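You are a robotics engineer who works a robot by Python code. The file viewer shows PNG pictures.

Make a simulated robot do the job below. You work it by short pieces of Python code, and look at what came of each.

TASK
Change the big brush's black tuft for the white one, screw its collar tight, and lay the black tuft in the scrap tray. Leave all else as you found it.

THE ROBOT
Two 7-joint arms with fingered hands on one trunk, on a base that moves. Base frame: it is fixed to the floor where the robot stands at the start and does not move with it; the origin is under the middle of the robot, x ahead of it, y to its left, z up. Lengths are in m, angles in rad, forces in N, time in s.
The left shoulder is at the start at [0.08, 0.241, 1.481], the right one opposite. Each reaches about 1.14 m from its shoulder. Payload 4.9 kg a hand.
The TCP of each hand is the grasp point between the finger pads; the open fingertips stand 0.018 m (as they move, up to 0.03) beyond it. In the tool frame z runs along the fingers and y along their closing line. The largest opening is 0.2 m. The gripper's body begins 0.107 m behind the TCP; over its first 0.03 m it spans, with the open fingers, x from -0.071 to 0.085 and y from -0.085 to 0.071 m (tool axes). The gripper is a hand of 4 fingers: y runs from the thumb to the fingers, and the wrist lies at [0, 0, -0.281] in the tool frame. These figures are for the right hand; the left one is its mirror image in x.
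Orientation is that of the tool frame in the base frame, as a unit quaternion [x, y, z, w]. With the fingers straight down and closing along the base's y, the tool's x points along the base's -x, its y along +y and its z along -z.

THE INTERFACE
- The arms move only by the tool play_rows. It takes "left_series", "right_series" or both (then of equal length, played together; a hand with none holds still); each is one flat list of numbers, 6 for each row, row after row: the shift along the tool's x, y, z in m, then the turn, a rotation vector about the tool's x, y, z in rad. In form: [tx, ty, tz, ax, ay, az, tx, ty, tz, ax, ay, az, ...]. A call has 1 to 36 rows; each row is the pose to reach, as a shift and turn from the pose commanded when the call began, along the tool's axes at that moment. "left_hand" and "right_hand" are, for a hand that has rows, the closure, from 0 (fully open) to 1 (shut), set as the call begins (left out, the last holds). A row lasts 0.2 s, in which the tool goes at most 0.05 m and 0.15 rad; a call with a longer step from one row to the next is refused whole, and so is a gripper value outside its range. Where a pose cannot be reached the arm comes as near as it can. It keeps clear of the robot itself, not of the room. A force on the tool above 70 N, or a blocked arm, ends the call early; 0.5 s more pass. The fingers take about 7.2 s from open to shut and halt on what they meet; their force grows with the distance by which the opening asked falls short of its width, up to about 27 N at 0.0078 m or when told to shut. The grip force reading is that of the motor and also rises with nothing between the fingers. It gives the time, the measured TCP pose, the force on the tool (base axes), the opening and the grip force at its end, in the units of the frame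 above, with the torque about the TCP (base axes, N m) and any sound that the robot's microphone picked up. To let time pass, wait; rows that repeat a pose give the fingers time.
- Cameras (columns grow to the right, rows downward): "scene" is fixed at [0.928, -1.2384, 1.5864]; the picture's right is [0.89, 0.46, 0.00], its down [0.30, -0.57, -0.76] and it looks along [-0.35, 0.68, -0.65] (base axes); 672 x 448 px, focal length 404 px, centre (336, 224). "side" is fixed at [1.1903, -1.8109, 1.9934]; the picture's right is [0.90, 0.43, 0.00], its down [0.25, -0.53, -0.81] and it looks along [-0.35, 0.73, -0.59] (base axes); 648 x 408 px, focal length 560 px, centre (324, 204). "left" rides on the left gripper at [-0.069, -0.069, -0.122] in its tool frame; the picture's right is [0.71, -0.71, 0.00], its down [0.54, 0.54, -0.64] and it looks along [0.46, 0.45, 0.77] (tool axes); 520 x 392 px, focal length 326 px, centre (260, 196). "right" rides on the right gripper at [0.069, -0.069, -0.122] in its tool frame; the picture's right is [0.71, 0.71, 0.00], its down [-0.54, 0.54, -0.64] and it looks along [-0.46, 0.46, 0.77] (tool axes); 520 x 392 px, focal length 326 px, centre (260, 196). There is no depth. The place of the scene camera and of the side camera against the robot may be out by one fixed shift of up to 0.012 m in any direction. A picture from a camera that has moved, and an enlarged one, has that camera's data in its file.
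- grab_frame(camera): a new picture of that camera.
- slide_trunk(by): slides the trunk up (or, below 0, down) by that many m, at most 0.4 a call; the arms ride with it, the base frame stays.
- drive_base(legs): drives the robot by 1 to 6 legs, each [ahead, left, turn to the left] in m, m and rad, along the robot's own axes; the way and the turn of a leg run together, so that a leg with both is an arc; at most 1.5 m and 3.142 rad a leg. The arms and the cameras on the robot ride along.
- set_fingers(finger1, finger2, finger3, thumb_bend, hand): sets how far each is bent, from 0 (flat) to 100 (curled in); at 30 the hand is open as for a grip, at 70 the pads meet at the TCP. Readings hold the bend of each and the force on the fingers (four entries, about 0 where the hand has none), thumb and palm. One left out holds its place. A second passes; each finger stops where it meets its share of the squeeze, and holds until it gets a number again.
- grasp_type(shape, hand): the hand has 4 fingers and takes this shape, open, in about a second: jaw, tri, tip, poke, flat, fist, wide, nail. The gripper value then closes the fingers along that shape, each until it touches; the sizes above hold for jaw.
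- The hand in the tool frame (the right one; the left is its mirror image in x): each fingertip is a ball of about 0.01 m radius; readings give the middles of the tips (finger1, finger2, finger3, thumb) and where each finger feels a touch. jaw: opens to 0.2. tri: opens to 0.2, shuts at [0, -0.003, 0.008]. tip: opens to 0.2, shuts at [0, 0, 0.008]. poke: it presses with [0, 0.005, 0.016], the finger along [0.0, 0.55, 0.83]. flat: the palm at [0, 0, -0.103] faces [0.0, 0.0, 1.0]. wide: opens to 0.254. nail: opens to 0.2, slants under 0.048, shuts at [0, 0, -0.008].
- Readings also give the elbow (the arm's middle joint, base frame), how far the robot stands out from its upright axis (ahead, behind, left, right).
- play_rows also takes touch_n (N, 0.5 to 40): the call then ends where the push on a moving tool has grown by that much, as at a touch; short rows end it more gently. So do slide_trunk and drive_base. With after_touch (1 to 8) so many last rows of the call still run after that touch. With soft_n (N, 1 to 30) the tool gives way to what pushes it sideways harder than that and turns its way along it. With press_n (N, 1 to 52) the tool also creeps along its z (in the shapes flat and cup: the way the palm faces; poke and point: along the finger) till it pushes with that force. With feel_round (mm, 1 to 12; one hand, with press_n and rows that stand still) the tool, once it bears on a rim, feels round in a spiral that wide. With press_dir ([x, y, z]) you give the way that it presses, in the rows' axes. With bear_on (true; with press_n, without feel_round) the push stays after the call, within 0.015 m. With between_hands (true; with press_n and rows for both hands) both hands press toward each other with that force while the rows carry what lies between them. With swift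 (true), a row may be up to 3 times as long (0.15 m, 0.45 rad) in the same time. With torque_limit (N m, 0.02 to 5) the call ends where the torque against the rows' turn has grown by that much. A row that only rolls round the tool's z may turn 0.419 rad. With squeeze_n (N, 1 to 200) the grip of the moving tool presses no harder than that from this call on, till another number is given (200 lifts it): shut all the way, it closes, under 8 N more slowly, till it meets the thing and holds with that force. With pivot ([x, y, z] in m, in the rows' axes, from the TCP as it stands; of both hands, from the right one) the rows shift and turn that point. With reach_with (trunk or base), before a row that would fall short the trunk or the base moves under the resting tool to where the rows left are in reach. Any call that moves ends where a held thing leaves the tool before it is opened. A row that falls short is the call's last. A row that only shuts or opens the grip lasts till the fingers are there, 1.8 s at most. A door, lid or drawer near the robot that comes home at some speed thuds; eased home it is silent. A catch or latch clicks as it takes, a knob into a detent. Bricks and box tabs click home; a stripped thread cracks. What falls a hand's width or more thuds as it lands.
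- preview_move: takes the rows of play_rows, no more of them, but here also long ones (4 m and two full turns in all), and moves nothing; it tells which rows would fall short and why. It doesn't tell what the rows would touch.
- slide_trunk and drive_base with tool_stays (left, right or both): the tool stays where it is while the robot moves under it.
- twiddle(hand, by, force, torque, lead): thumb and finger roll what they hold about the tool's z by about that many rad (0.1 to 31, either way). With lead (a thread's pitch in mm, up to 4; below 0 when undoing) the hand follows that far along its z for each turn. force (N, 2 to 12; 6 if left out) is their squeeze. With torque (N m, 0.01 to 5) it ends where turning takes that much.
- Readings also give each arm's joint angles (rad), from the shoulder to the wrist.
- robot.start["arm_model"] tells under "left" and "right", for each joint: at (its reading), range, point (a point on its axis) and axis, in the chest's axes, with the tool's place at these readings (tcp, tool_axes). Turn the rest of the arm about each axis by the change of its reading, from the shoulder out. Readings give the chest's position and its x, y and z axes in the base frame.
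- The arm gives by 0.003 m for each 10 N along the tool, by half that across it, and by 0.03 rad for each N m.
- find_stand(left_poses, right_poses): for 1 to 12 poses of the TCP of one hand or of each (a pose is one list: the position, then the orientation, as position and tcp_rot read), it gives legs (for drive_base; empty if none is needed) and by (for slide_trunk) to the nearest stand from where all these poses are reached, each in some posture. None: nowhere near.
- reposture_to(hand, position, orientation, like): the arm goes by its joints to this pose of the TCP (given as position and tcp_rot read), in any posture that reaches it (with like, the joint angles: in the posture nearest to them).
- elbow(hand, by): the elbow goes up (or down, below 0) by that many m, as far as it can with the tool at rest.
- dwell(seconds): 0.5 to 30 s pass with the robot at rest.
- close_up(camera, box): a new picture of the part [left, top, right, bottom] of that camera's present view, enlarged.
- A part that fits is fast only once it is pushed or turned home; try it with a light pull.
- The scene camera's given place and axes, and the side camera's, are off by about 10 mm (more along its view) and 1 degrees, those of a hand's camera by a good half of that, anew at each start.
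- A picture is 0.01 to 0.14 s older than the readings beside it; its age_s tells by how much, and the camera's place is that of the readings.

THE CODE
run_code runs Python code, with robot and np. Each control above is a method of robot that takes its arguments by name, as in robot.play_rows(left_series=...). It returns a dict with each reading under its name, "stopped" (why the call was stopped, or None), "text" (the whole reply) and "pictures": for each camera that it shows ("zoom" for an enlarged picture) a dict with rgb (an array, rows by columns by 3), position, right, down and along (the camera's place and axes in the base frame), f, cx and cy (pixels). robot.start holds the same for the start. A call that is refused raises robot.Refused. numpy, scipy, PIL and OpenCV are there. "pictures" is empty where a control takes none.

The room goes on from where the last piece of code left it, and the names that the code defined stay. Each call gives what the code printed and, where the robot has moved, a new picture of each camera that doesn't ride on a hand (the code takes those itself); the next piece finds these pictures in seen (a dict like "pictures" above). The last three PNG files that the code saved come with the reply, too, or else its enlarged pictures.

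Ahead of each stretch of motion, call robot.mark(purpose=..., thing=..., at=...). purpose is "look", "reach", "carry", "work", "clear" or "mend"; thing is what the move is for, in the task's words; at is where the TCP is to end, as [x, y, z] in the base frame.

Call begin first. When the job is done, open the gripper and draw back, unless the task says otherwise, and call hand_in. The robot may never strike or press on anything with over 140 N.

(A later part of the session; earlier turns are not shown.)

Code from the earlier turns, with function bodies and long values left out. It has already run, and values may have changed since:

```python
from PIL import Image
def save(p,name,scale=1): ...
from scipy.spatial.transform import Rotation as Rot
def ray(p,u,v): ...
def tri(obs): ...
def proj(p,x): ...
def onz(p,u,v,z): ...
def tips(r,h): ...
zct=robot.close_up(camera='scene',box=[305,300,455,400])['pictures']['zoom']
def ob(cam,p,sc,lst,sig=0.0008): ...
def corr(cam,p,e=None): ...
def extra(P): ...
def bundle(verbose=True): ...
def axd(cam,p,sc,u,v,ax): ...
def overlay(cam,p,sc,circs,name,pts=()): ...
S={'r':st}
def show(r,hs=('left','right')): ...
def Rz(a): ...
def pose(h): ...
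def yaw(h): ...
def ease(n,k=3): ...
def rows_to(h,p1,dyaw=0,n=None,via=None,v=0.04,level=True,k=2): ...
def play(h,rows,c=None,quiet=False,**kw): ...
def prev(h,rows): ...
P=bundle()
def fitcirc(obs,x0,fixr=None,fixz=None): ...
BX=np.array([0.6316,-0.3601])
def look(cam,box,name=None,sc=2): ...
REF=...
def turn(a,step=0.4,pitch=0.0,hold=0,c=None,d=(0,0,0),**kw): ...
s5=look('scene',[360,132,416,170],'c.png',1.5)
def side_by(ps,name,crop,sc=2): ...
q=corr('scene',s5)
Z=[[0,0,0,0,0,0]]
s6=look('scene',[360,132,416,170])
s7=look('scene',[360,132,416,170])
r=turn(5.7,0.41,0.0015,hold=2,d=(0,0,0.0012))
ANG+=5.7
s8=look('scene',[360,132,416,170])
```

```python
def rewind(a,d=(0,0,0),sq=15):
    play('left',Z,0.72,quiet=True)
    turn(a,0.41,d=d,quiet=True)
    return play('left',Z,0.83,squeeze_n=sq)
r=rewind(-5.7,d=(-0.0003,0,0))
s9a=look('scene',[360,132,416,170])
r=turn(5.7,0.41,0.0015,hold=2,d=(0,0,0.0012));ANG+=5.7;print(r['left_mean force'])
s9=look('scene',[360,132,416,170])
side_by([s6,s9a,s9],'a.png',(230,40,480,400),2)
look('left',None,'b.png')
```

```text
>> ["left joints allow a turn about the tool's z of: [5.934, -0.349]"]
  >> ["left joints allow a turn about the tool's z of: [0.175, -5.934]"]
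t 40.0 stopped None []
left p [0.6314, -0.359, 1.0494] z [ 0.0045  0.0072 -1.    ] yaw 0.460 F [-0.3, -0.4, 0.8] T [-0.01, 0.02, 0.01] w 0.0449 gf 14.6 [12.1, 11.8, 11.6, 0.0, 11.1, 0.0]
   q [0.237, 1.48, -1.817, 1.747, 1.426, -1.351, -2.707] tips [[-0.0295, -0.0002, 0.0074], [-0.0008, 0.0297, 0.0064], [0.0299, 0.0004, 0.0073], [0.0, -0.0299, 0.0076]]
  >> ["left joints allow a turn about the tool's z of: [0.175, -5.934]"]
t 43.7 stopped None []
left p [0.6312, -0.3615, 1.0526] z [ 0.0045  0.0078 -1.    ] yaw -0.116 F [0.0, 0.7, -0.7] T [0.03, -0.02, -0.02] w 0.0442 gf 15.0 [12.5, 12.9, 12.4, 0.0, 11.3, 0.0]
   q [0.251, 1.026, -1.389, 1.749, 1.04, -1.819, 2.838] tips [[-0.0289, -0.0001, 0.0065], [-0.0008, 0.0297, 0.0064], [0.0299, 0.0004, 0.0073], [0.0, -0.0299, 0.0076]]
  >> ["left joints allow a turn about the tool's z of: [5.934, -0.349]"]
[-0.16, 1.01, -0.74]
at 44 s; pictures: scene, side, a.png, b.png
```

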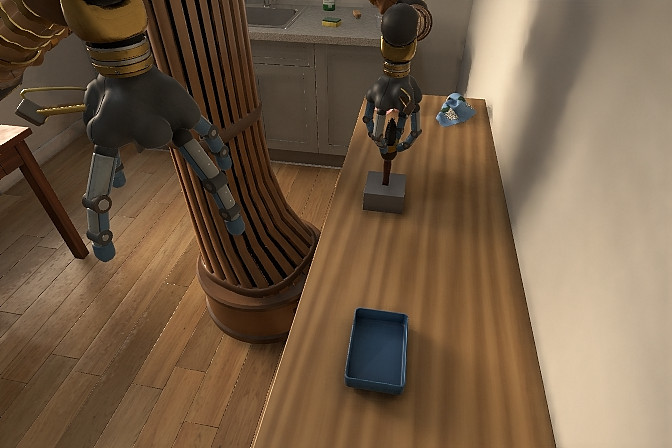

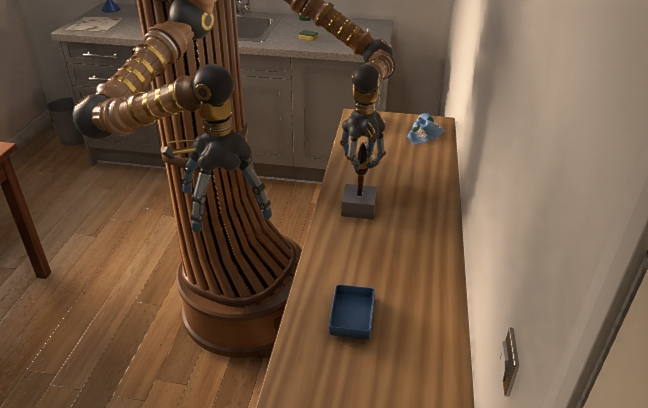

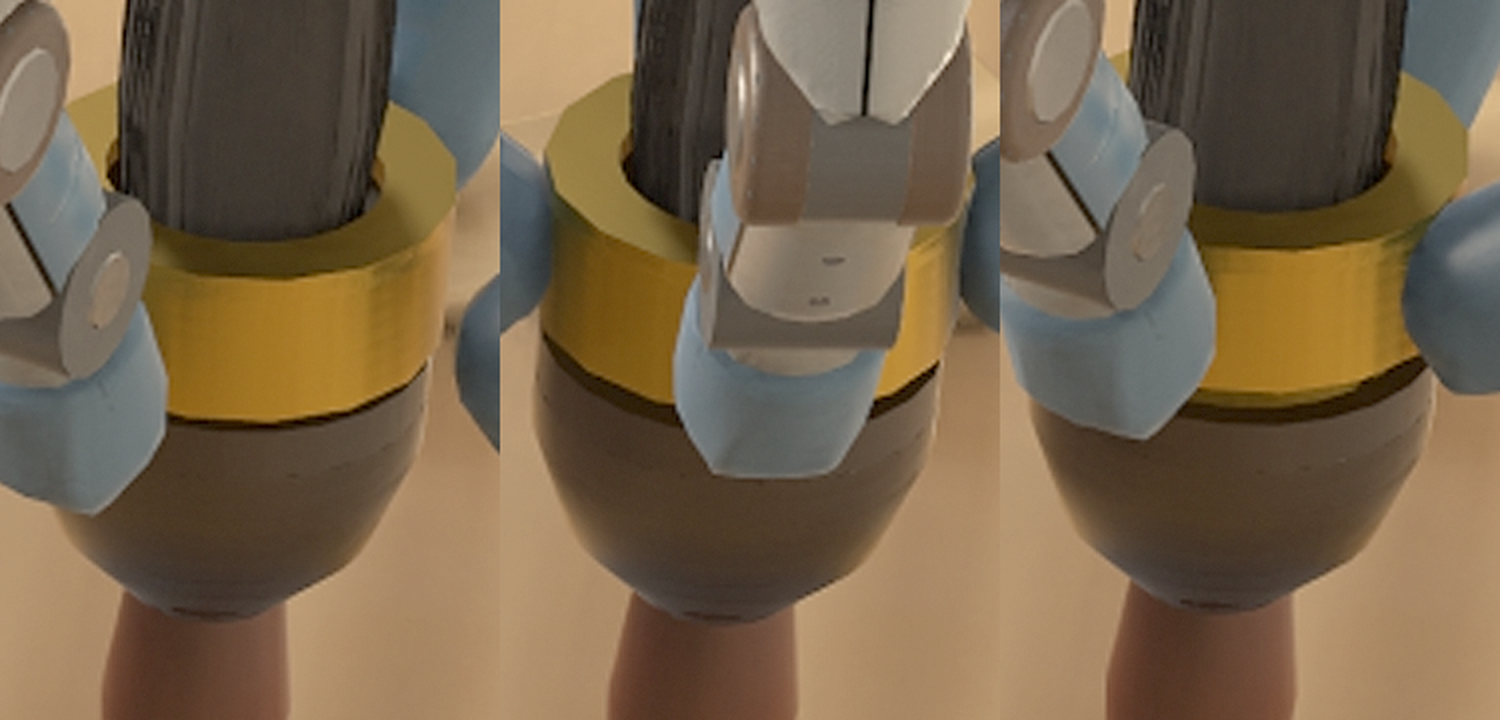

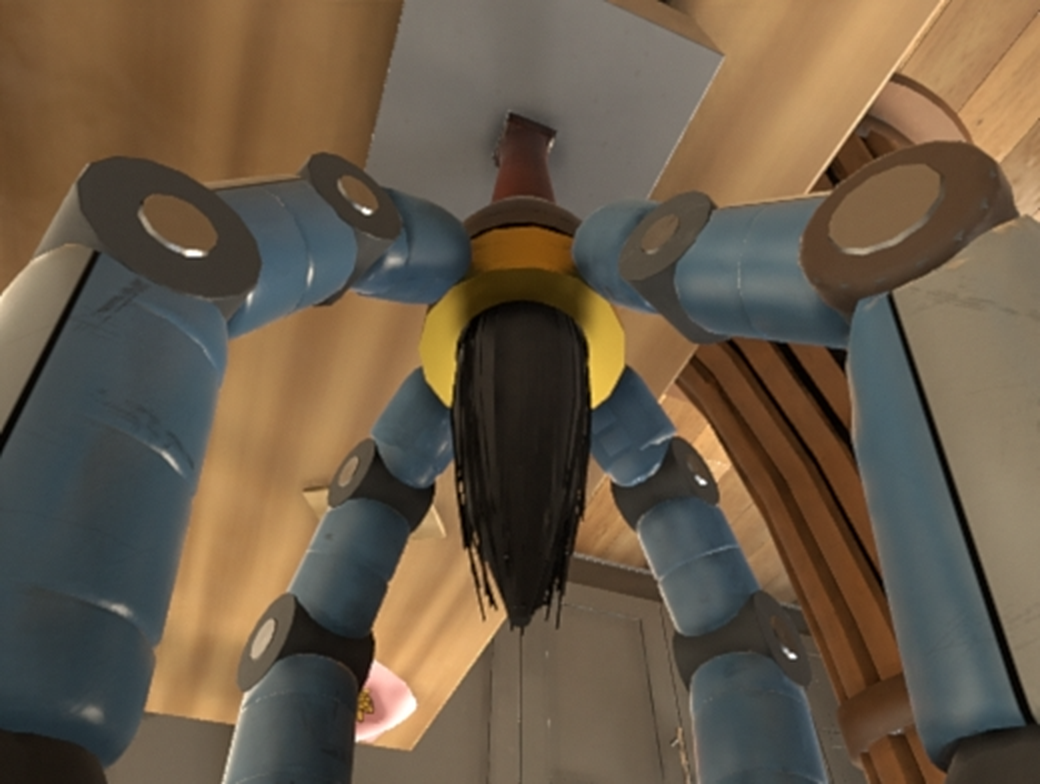

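```python
r=rewind(-5.7,d=(-0.0003,0,-0.0015))
s10a=look('scene',[360,132,416,170])
r=turn(5.7,0.41,0.0015,hold=2,d=(0,0,0.0015));ANG+=5.7;print(r['left_mean force'])
s10=look('scene',[360,132,416,170])
side_by([s6,s10a,s10],'a.png',(230,40,480,400),2)
look('left',None,'b.png')
```

```text
>> ["left joints allow a turn about the tool's z of: [5.934, -0.349]"]
  >> ["left joints allow a turn about the tool's z of: [0.175, -5.934]"]
t 49.3 stopped None []
left p [0.6308, -0.3587, 1.0508] z [ 0.  0. -1.] yaw 0.462 F [-0.2, 0.2, 0.4] T [-0.01, -0.01, 0.0] w 0.0449 gf 15.2 [11.4, 11.6, 10.6, 0.1, 10.8, 0.0]
   q [0.241, 1.487, -1.819, 1.751, 1.435, -1.342, -2.707] tips [[-0.0301, 0.0, 0.0075], [-0.0002, 0.0295, 0.0062], [0.0299, -0.0014, 0.0065], [0.0005, -0.0303, 0.0074]]
  >> ["left joints allow a turn about the tool's z of: [0.175, -5.934]"]
t 53.1 stopped None []
left p [0.6308, -0.3608, 1.0532] z [ 0.0024  0.0059 -1.    ] yaw -0.120 F [-0.5, 0.4, -1.0] T [0.01, 0.0, 0.0] w 0.045 gf 14.9 [11.7, 11.9, 11.5, 0.0, 11.7, 0.0]
   q [0.257, 1.038, -1.401, 1.752, 1.056, -1.81, 2.841] tips [[-0.0301, 0.0, 0.0075], [-0.0002, 0.0295, 0.0062], [0.0299, -0.0014, 0.0065], [0.0005, -0.0303, 0.0074]]
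  >> ["left joints allow a turn about the tool's z of: [5.934, -0.349]"]
[0.12, 0.28, -0.86]
at 53 s; pictures: scene, side, a.png, b.png
```

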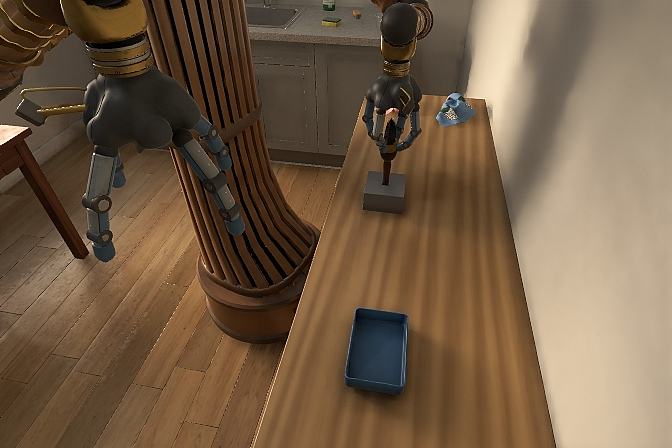

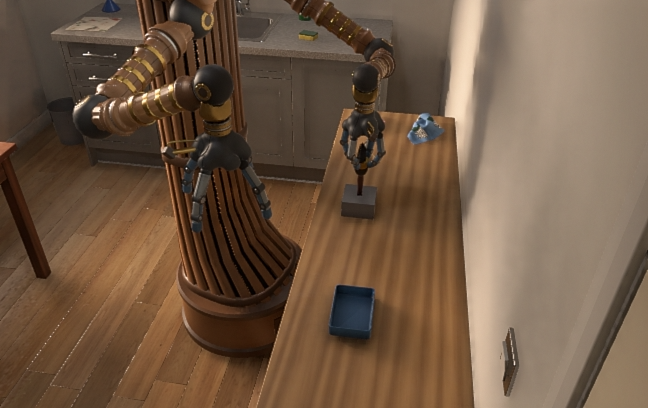

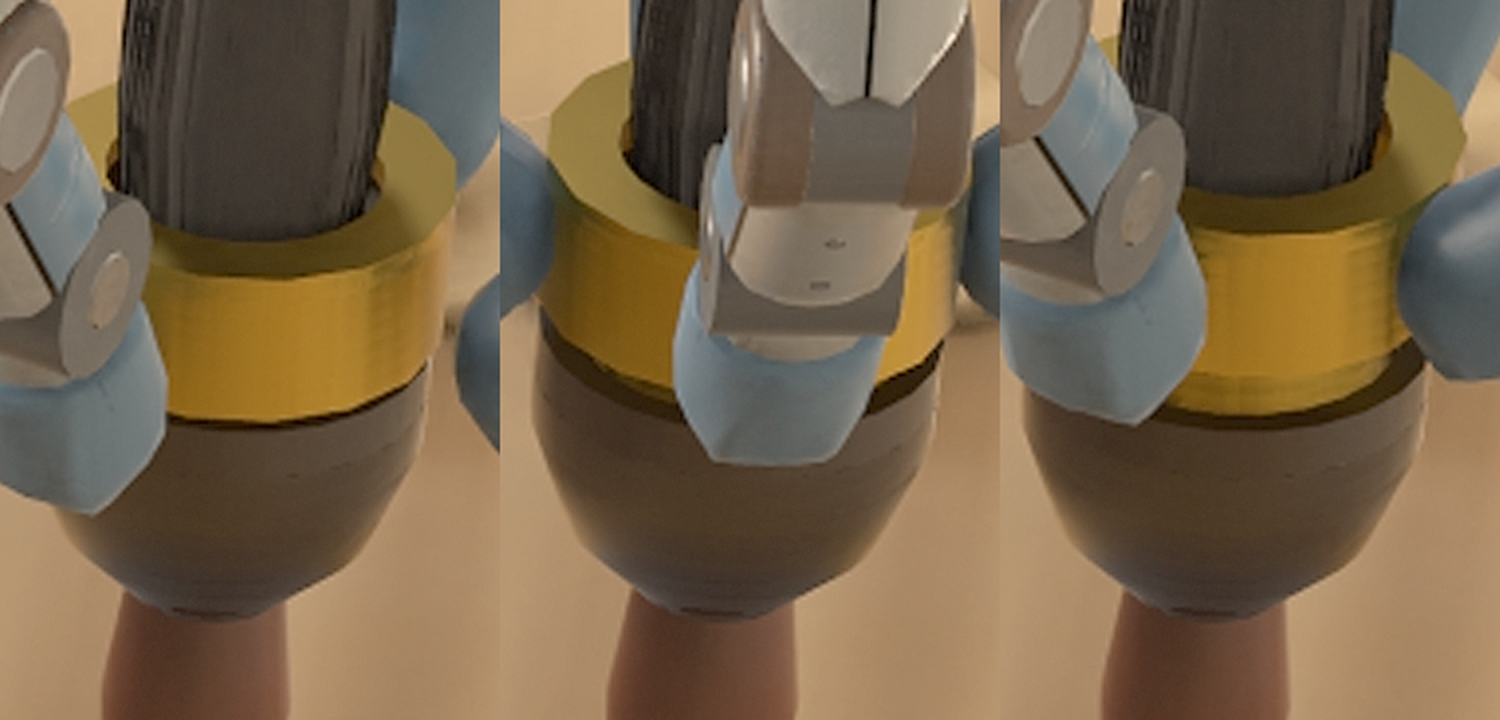

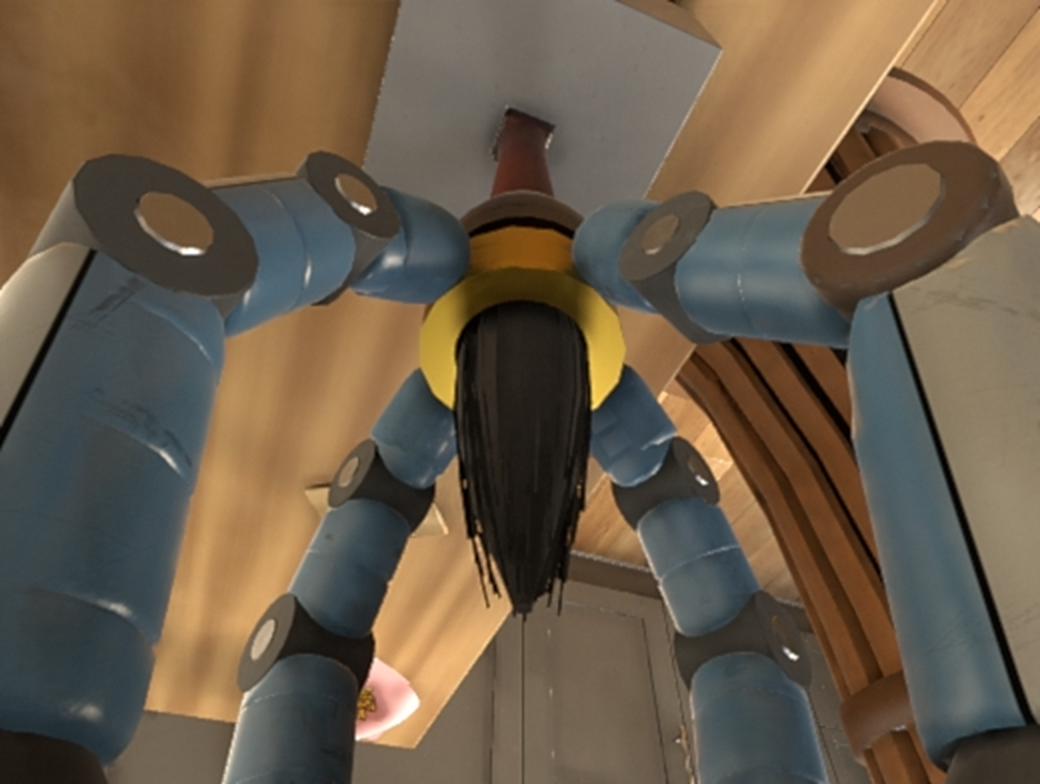

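```python
OFF=dict(r=S['r'],z=look('left',[180,20,340,200]),full=look('left',None))
robot.mark(purpose='carry',thing="the collar, up off the black tuft",at=[*BX,1.155])
p,_=pose('left')
r=play('left',[[0,0,-0.004*i,0,0,0] for i in range(1,7)])
s11=look('scene',[345,115,435,175],'a.png',1.5);look('left',None,'b.png')
```

```text
t 54.6 stopped None []
left p [0.6301, -0.3596, 1.0779] z [ 0.0004  0.006  -1.    ] yaw -0.124 F [0.0, 1.0, -1.3] T [0.04, 0.01, 0.04] w 0.0456 gf 15.2 [11.9, 12.5, 11.6, 0.0, 12.8, 0.1]
   q [0.246, 1.058, -1.367, 1.766, 1.08, -1.845, 2.85] tips [[-0.0299, -0.0013, 0.0073], [-0.0002, 0.0295, 0.0062], [0.0299, -0.0014, 0.0065], [0.0005, -0.0303, 0.0074]]
  >> ["left joints allow a turn about the tool's z of: [5.934, -0.175]"]
at 55 s; pictures: scene, side, a.png, b.png
```

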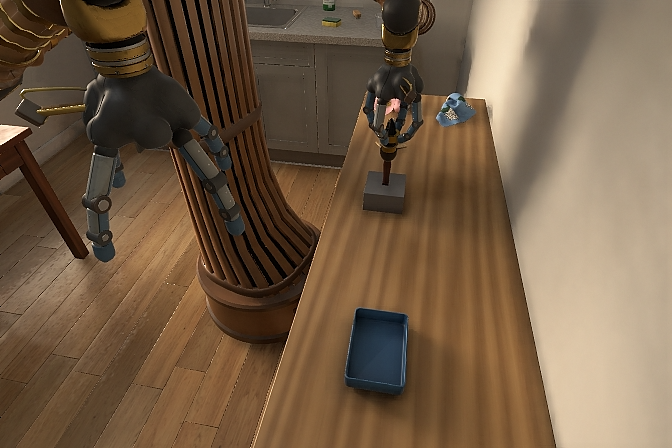

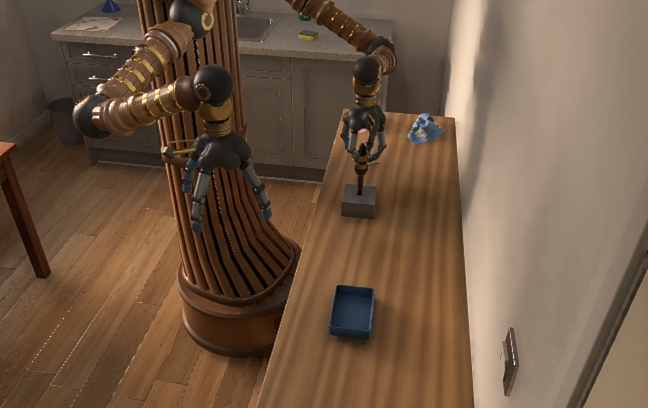

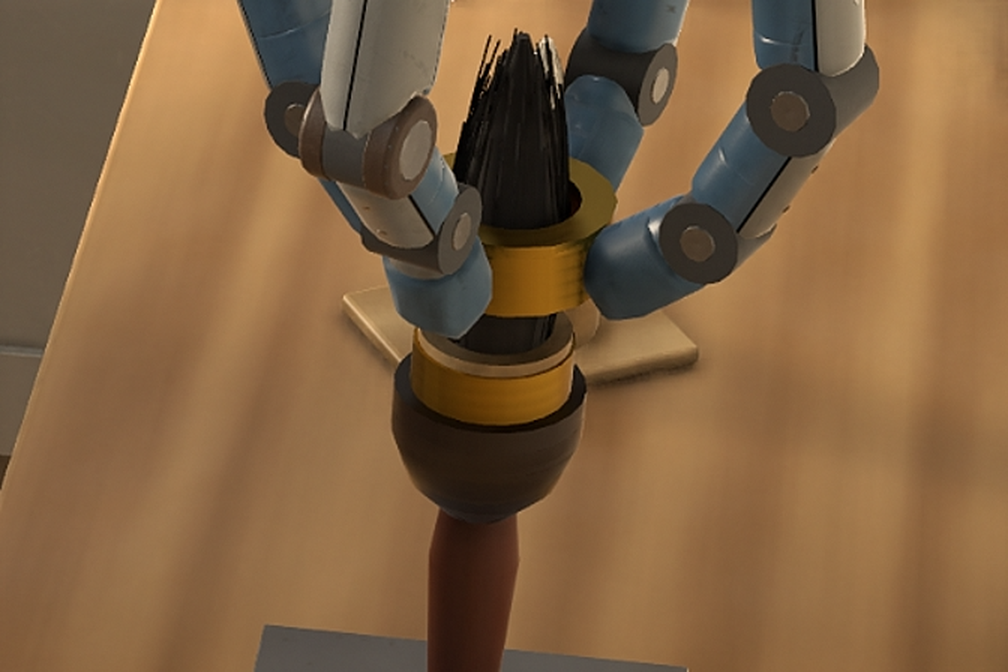

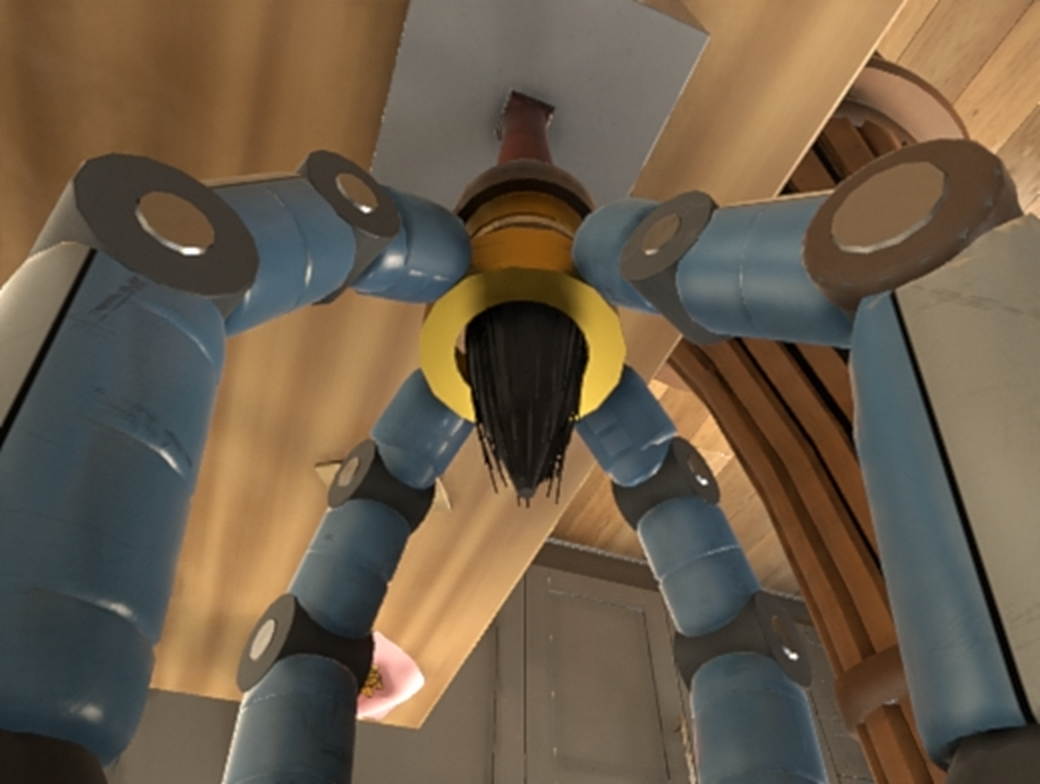

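```python
def rows_pts(h,pts,rots=None):
    p0,R0_=pose(h)
    return np.array([np.r_[R0_.inv().apply(np.array(p)-p0),(np.zeros(3) if rots is None else (R0_.inv()*rots[i]).as_rotvec())] for i,p in enumerate(pts)])
def bezpts(C,n,k=2,s0=False):
    C=np.array(C,float)
    def bez(s):
        c=C.copy()
        while len(c)>1: c=c[:-1]*(1-s)+c[1:]*s
        return c[0]
    T=np.linspace(0,1,200);X=np.array([bez(t) for t in T]);A=np.r_[0,np.cumsum(np.linalg.norm(np.diff(X,axis=0),axis=1))]
    return [bez(np.interp(s*A[-1],A,T)) for s in ease(n,k)]
PARK=np.array([0.60,0.25,1.15])
lp=[[0.6308,-0.3598,z] for z in (1.086,1.098,1.113,1.129,1.145)]+bezpts([[0.6308,-0.3598,1.145],[0.6308,-0.3598,1.18],[0.62,-0.2,1.16],PARK],19)
lrows=rows_pts('left',lp)
rrows=rows_to('right',[*BX,1.165],-0.49,n=24,via=[[0.6,-0.5,1.2]])
print(robot.preview_move(left_series=lrows.ravel().tolist(),right_series=rrows.ravel().tolist())['text'])
R1=look('right',None,'a.png')
zst=look('side',[300,275,410,345],'b.png',1.5)
```

```text
every row is in reach
left fingertips at the last pose, as now bent (base frame): [[0.628, 0.245, 1.141], [0.602, 0.278, 1.141], [0.569, 0.252, 1.141], [0.595, 0.22, 1.141]]
right fingertips at the last pose, as now bent (base frame): [[0.535, -0.307, 1.156], [0.682, -0.263, 1.156], [0.726, -0.411, 1.156], [0.578, -0.456, 1.156]]
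at 55 s; pictures: scene, side, a.png, b.png
```

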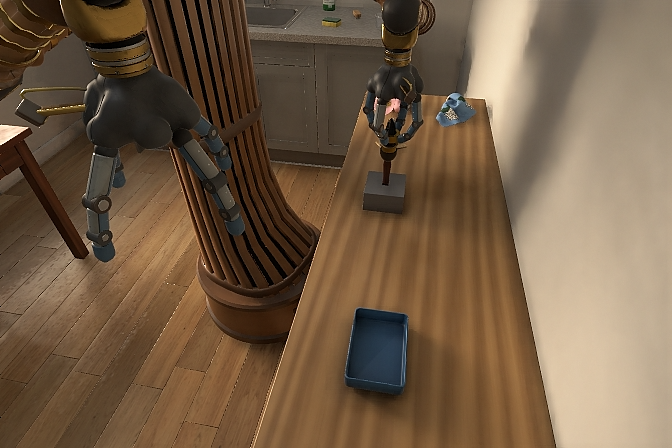

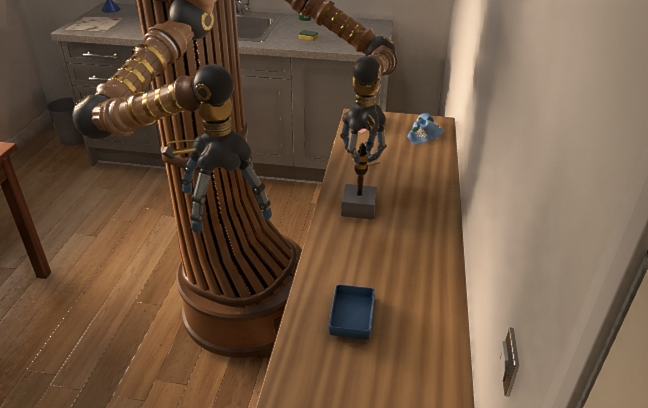

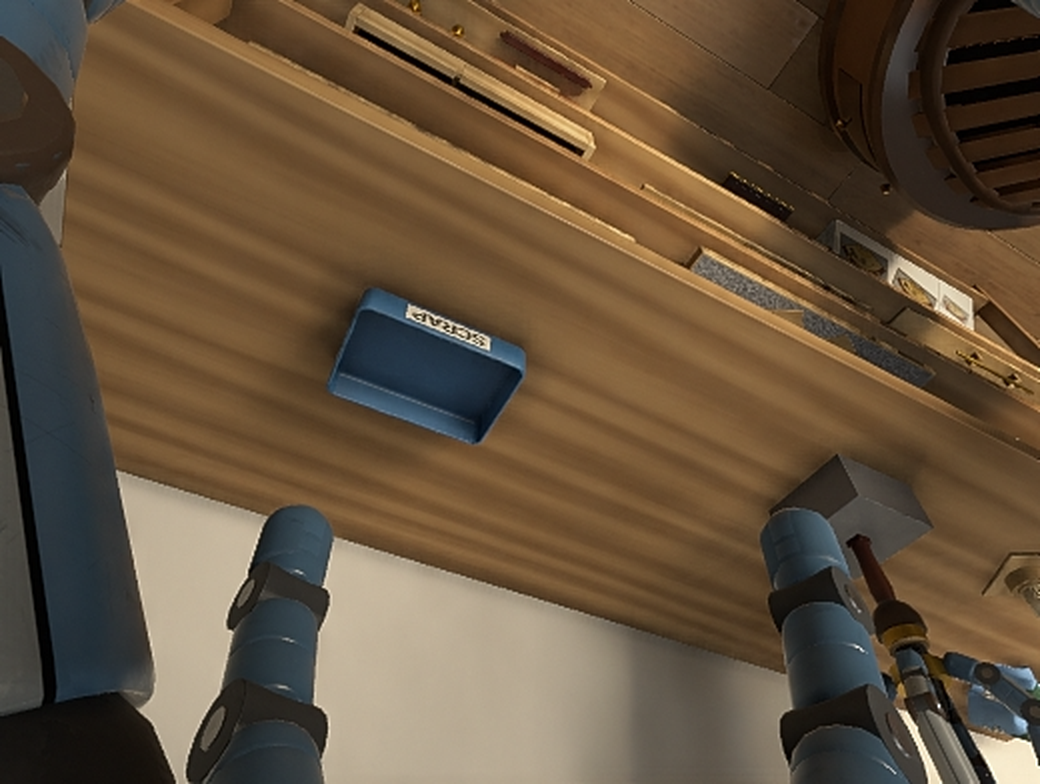

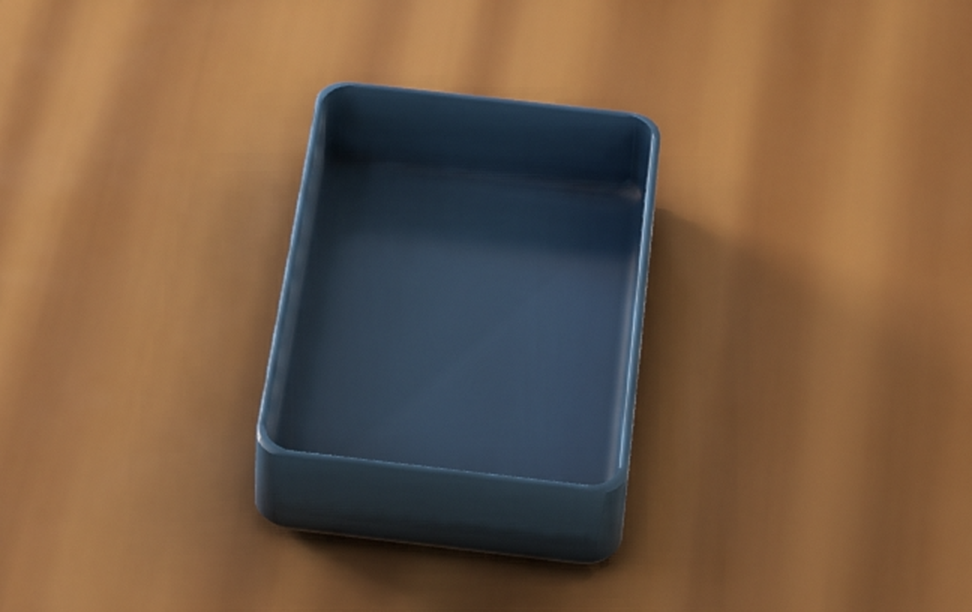

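```python
TC=[]
for (a_,b_,c_) in [((343,46),(321,80),(529,366)),((698,95),(662,115),(480,446)),((673,589),(625,494),(325,391)),((263,523),(253,450),(361,303))]:
    x,e=tri([(corr('scene',zct),a_[0]/1.5,a_[1]/1.5),(corr('side',zst),b_[0]/1.5,b_[1]/1.5),(corr('right',R1),c_[0]/2,c_[1]/2)]);print(x,e);TC.append(x)
TC=np.array(TC);print(TC.mean(0))
robot.mark(purpose='reach',thing="the black tuft (the left hand holds the collar aside)",at=[*BX,1.085])
r=robot.play_rows(left_series=lrows.ravel().tolist(),right_series=rrows.ravel().tolist(),right_hand=0.70);S['r']=r;show(r)
R2=look('right',None);overlay('right',R2,2,[(BX,1.046,0.018)],'a.png',[P[k] for k in ['A','B','C','D','bt','wt']])
zr2a=look('right',[170,0,370,150],'b.png')
s12=look('scene',[340,112,440,178],'c.png',1.5)
```

```text
[ 0.7334 -0.7646  0.8932] [0.0019, 0.0015, 0.0032]
[ 0.8381 -0.7308  0.8955] [0.001, 0.0008, 0.0012]
[ 0.8869 -0.8829  0.8969] [0.0007, 0.0007, 0.0013]
[ 0.7831 -0.9166  0.897 ] [0.0009, 0.0006, 0.0009]
[ 0.8104 -0.8237  0.8957]
t 60.5 stopped None []
left p [0.5974, 0.2495, 1.1481] z [ 0.0022  0.0039 -1.    ] yaw -0.120 F [0.6, 0.1, -0.4] T [-0.03, 0.01, 0.01] w 0.0453 gf 14.9 [12.4, 11.5, 11.2, 0.0, 12.8, 0.0]
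   q [1.482, 1.365, -1.536, 2.0, 1.389, -1.684, 1.957] tips [[-0.0299, -0.0013, 0.0073], [-0.0002, 0.0295, 0.0062], [0.0299, -0.0014, 0.0065], [0.0005, -0.0303, 0.0074]]
right p [0.6323, -0.3583, 1.1643] z [ 0.0014 -0.0024 -1.    ] yaw -0.499 F [0.4, -0.8, 0.7] T [0.01, -0.05, 0.0] w 0.0593 gf 0.1 [0.1, 0.1, 0.0, 0.0, 0.0, 0.0]
   q [0.681, 1.456, -1.571, 2.046, 1.464, -1.623, 0.284] tips [[0.0396, 0.0002, 0.0083], [0.0001, 0.039, 0.008], [-0.0391, -0.0006, 0.0084], [0.0003, -0.0403, 0.0082]]
at 61 s; pictures: scene, side, a.png, b.png, c.png
```

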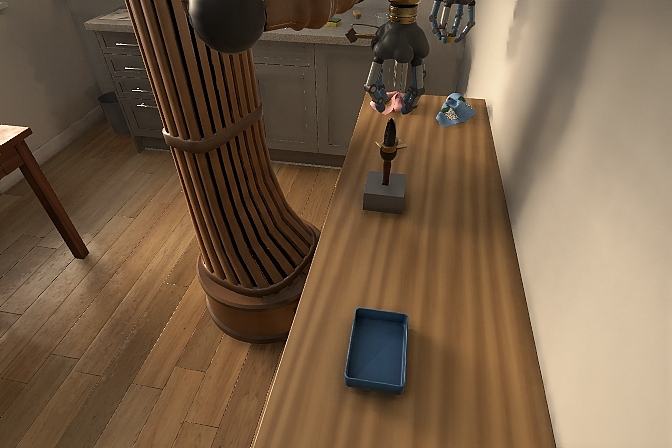

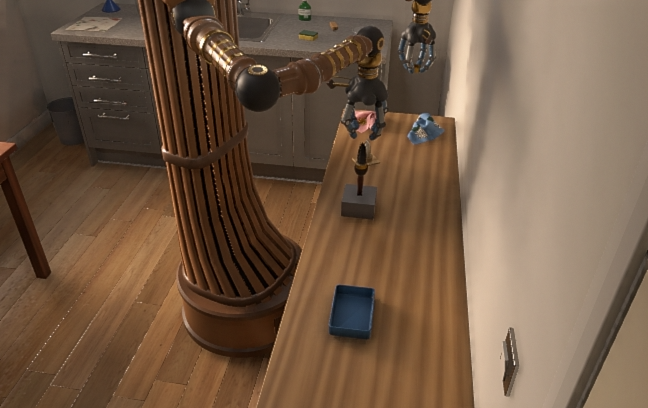

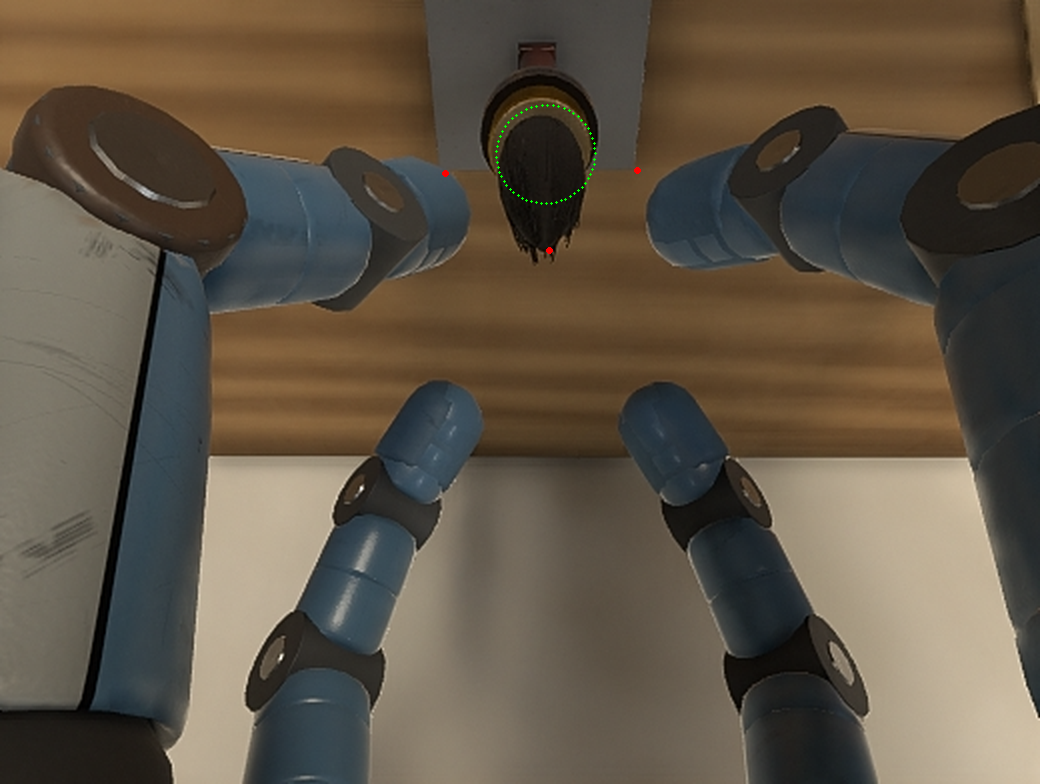

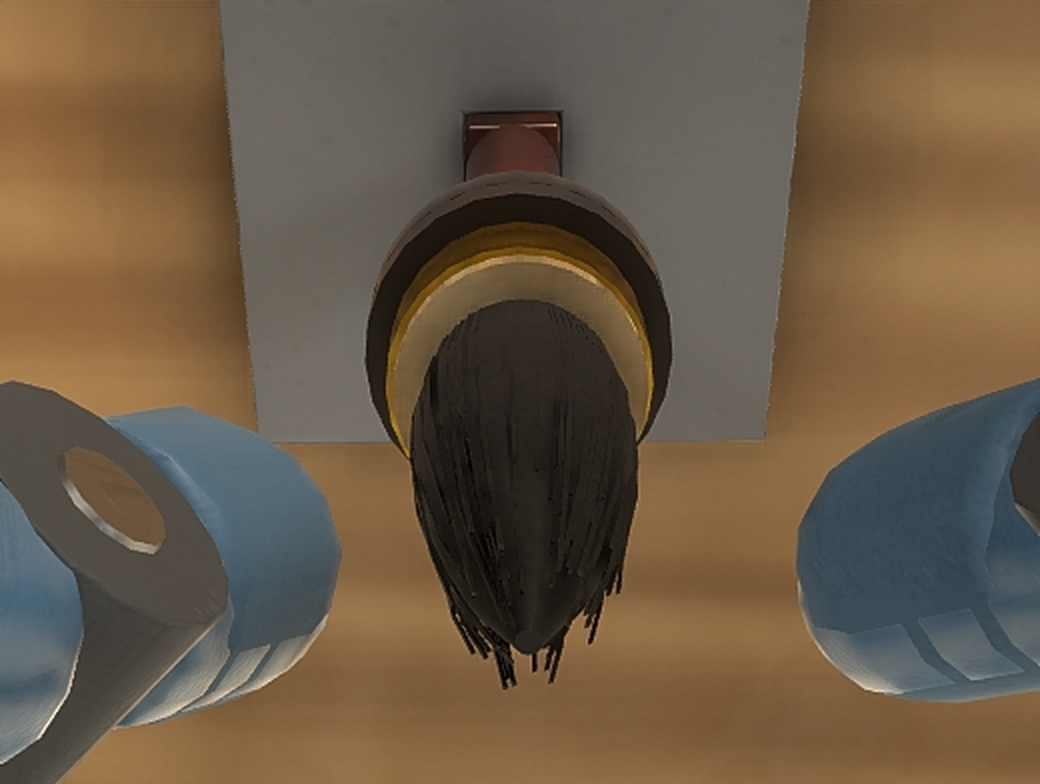

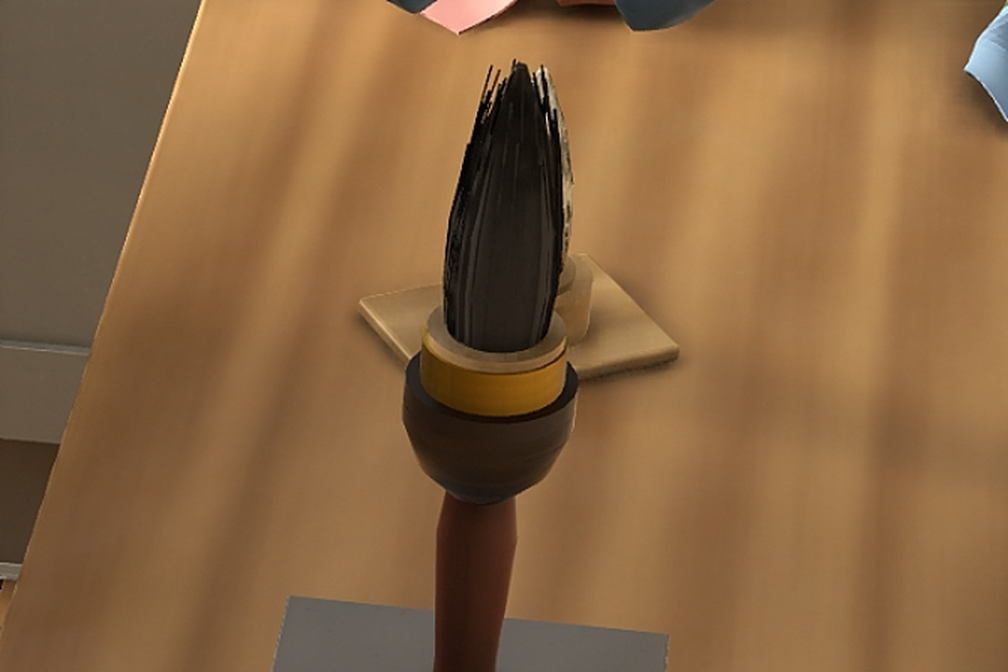

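```python
ob('right',zr2a,2,[('bt',529,641),('B',259,441),('C',765,440)],0.003)
t2=tips(S['r'],'right');ob('right',R2,2,[(t2[2],445,415),(t2[1],655,416)],0.006)
P=bundle()
REF['seated']=look('scene',[360,132,416,170]);REF['seated_side']=look('side',[338,146,386,176])
r=play('right',rows_to('right',[*BX,1.078],0,v=0.018),0.78)
R3=look('right',None);overlay('right',R3,2,[(BX,1.046,0.018)],'a.png',[P[k] for k in ['A','B','C','D','bt','wt']]+[np.array(r['right_position'])+Rot.from_quat(r['right_tcp_rot']).apply([0,0,z]) for z in (-0.041,0.032)])
s12=look('scene',[340,112,440,178],'c.png',1.5)
```

```text
scene [ 0.0079  0.0052 -0.003  -0.0213 -0.0051 -0.0016] [0.0021 0.0018 0.0027 0.0018 0.002  0.002 ]
side [-0.0016  0.0005  0.0004  0.0015  0.0033 -0.0154] [0.0037 0.0035 0.0048 0.002  0.0021 0.0023]
left [ 0.0001  0.0024  0.0064 -0.015   0.0012  0.0021] [0.0003 0.0005 0.0008 0.0015 0.0012 0.0011]
right [-0.0074  0.0075  0.0101  0.0014 -0.0116 -0.0053] [0.0005 0.0007 0.0011 0.0017 0.0013 0.0019]
A [ 0.5953 -0.4278  0.92  ] [0.0004 0.0004 0.0009]
Ab [ 0.5952 -0.4278  0.8607] [0.0005 0.0005 0.0011]
B [ 0.6994 -0.3964  0.9202] [0.0006 0.0006 0.0009]
Bb [ 0.6996 -0.3964  0.8609] [0.0006 0.0007 0.0012]
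C [ 0.668  -0.2924  0.9199] [0.0003 0.0003 0.001 ]
D [ 0.5633 -0.3236  0.9199] [0.0005 0.0008 0.001 ]
Db [ 0.5632 -0.3234  0.861 ] [0.0005 0.0008 0.0013]
bt [ 0.6313 -0.3603  1.1184] [0.0002 0.0002 0.0006]
p+x [ 0.5899 -0.0514  0.8653] [0.0004 0.0005 0.0011]
p+y [ 0.5379 -0.0049  0.8653] [0.0005 0.0006 0.0012]
p-x [ 0.4791 -0.0716  0.8656] [0.0005 0.0005 0.0011]
p-y [ 0.5307 -0.1176  0.8651] [0.0004 0.0005 0.001 ]
tc [0.2709 0.3139 0.8608] [0.002  0.0028 0.0015]
wt [ 0.5342 -0.0609  0.9606] [0.0004 0.0005 0.001 ]
t 63.1 stopped None []
right p [0.6301, -0.3614, 1.0787] z [ 0.0014 -0.0024 -1.    ] yaw -0.499 F [-0.9, -0.1, -0.1] T [-0.01, -0.02, 0.01] w 0.0428 gf 0.0 [0.1, 0.0, 0.0, 0.0, 0.0, 0.1]
   q [0.696, 1.36, -1.703, 2.018, 1.319, -1.543, 0.262] tips [[0.0322, 0.0003, 0.0082], [-0.0001, 0.0307, 0.0081], [-0.0318, -0.0003, 0.008], [0.0002, -0.0321, 0.008]]
  >> ["right joints allow a turn about the tool's z of: [2.967, -3.316]"]
at 63 s; pictures: scene, side, a.png, c.png
```

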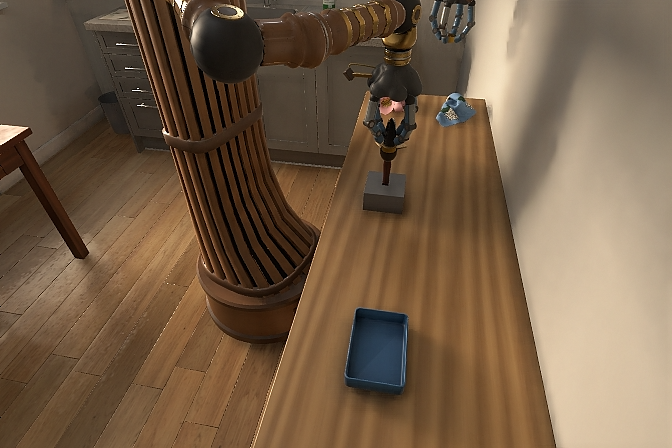

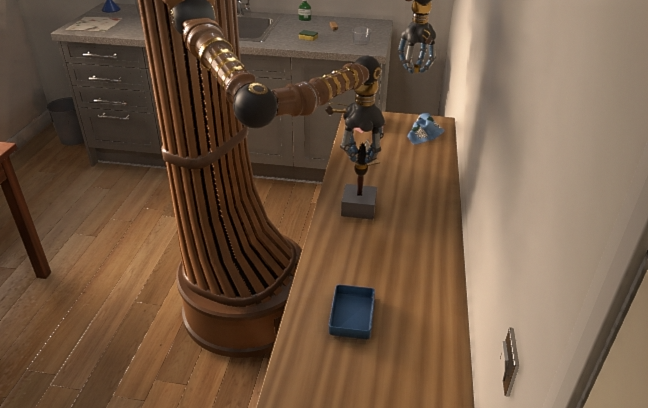

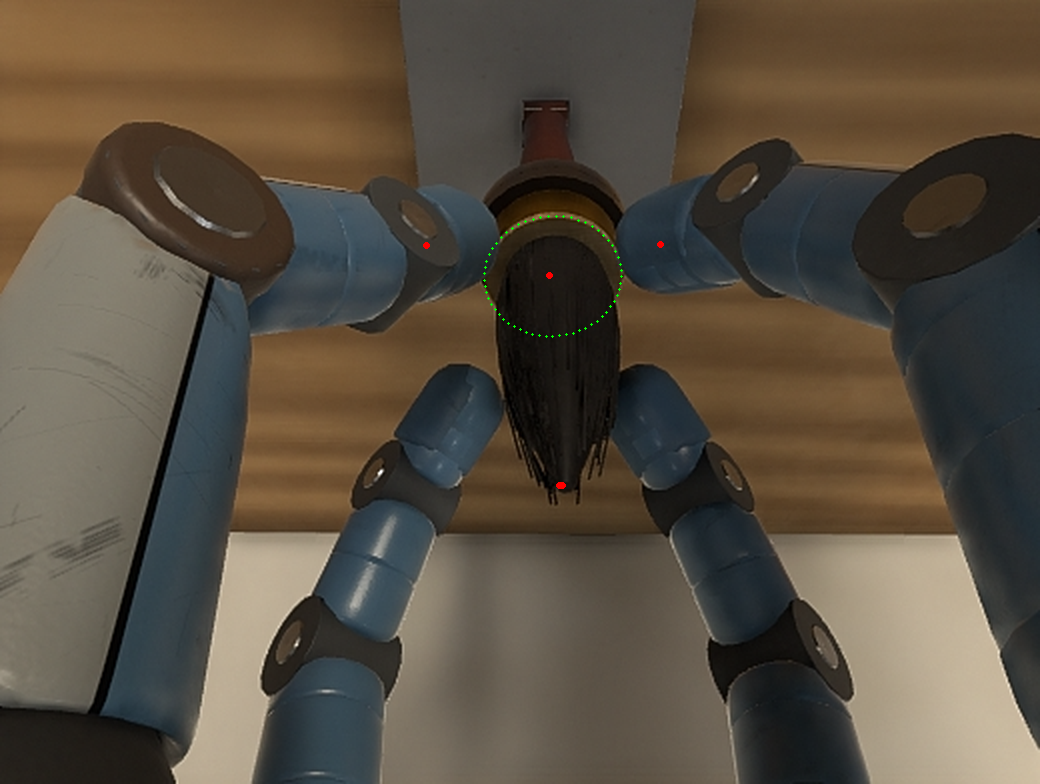

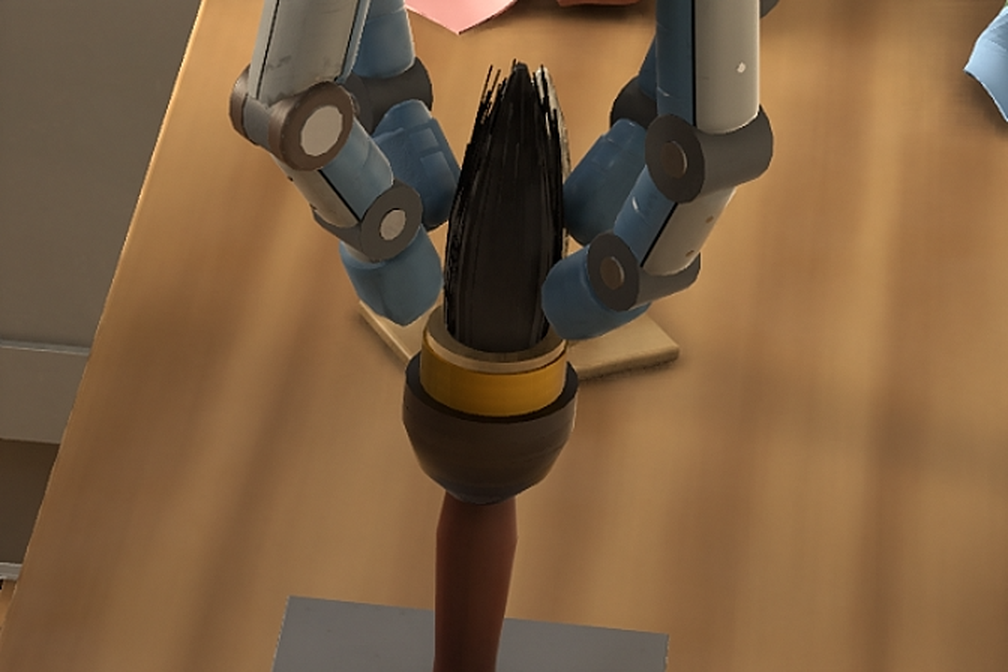

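```python
r=play('right',[[0.0005,0.0005,0,0,0,0]]*4,0.93,squeeze_n=9)
GB=dict(r=r,full=look('right',None,'a.png'),z=look('right',[195,40,355,160]),sc=look('scene',[340,112,440,178]))
print(r.get('right_touch'))
if 0.018<r['right_grip_width']<0.034:
    robot.mark(purpose='carry',thing="the black tuft, out of the brush",at=[*BX,1.125])
    r=play('right',[[0,0,-z,0,0,0] for z in (0.002,0.005,0.009,0.014)])
    look('right',None,'b.png');look('scene',[340,112,440,178],'c.png',1.5)
```

```text
t 64.6 stopped None []
right p [0.6287, -0.361, 1.0781] z [ 0.0014 -0.0024 -1.    ] yaw -0.499 F [0.7, 1.2, 0.0] T [0.01, -0.01, -0.01] w 0.024 gf 9.2 [7.5, 8.6, 7.9, 0.0, 8.7, 0.0]
   q [0.693, 1.36, -1.702, 2.016, 1.319, -1.545, 0.262] tips [[0.0211, 0.0003, 0.0067], [0.0005, 0.0214, 0.0081], [-0.0209, -0.0005, 0.0079], [0.0001, -0.02, 0.0087]]
  >> ["right joints allow a turn about the tool's z of: [2.967, -3.316]"]
[[0.0137, 0.0003, 0.0078], [0.0005, 0.0139, 0.0074], [-0.0134, 0.0, 0.0084], [-0.0005, -0.0139, 0.0083]]
t 65.7 stopped None []
right p [0.6288, -0.3595, 1.0934] z [ 0.0014 -0.0024 -1.    ] yaw -0.499 F [-0.3, -0.4, 0.2] T [0.01, 0.02, 0.02] w 0.0241 gf 9.0 [7.4, 8.8, 8.0, 0.0, 8.6, 0.1]
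   q [0.695, 1.372, -1.681, 2.026, 1.34, -1.56, 0.267] tips [[0.0211, 0.0003, 0.0067], [0.0005, 0.0214, 0.0081], [-0.0209, -0.0005, 0.0079], [0.0001, -0.02, 0.0087]]
  >> ["right joints allow a turn about the tool's z of: [2.793, -3.316]"]
at 66 s; pictures: scene, side, a.png, b.png, c.png
```

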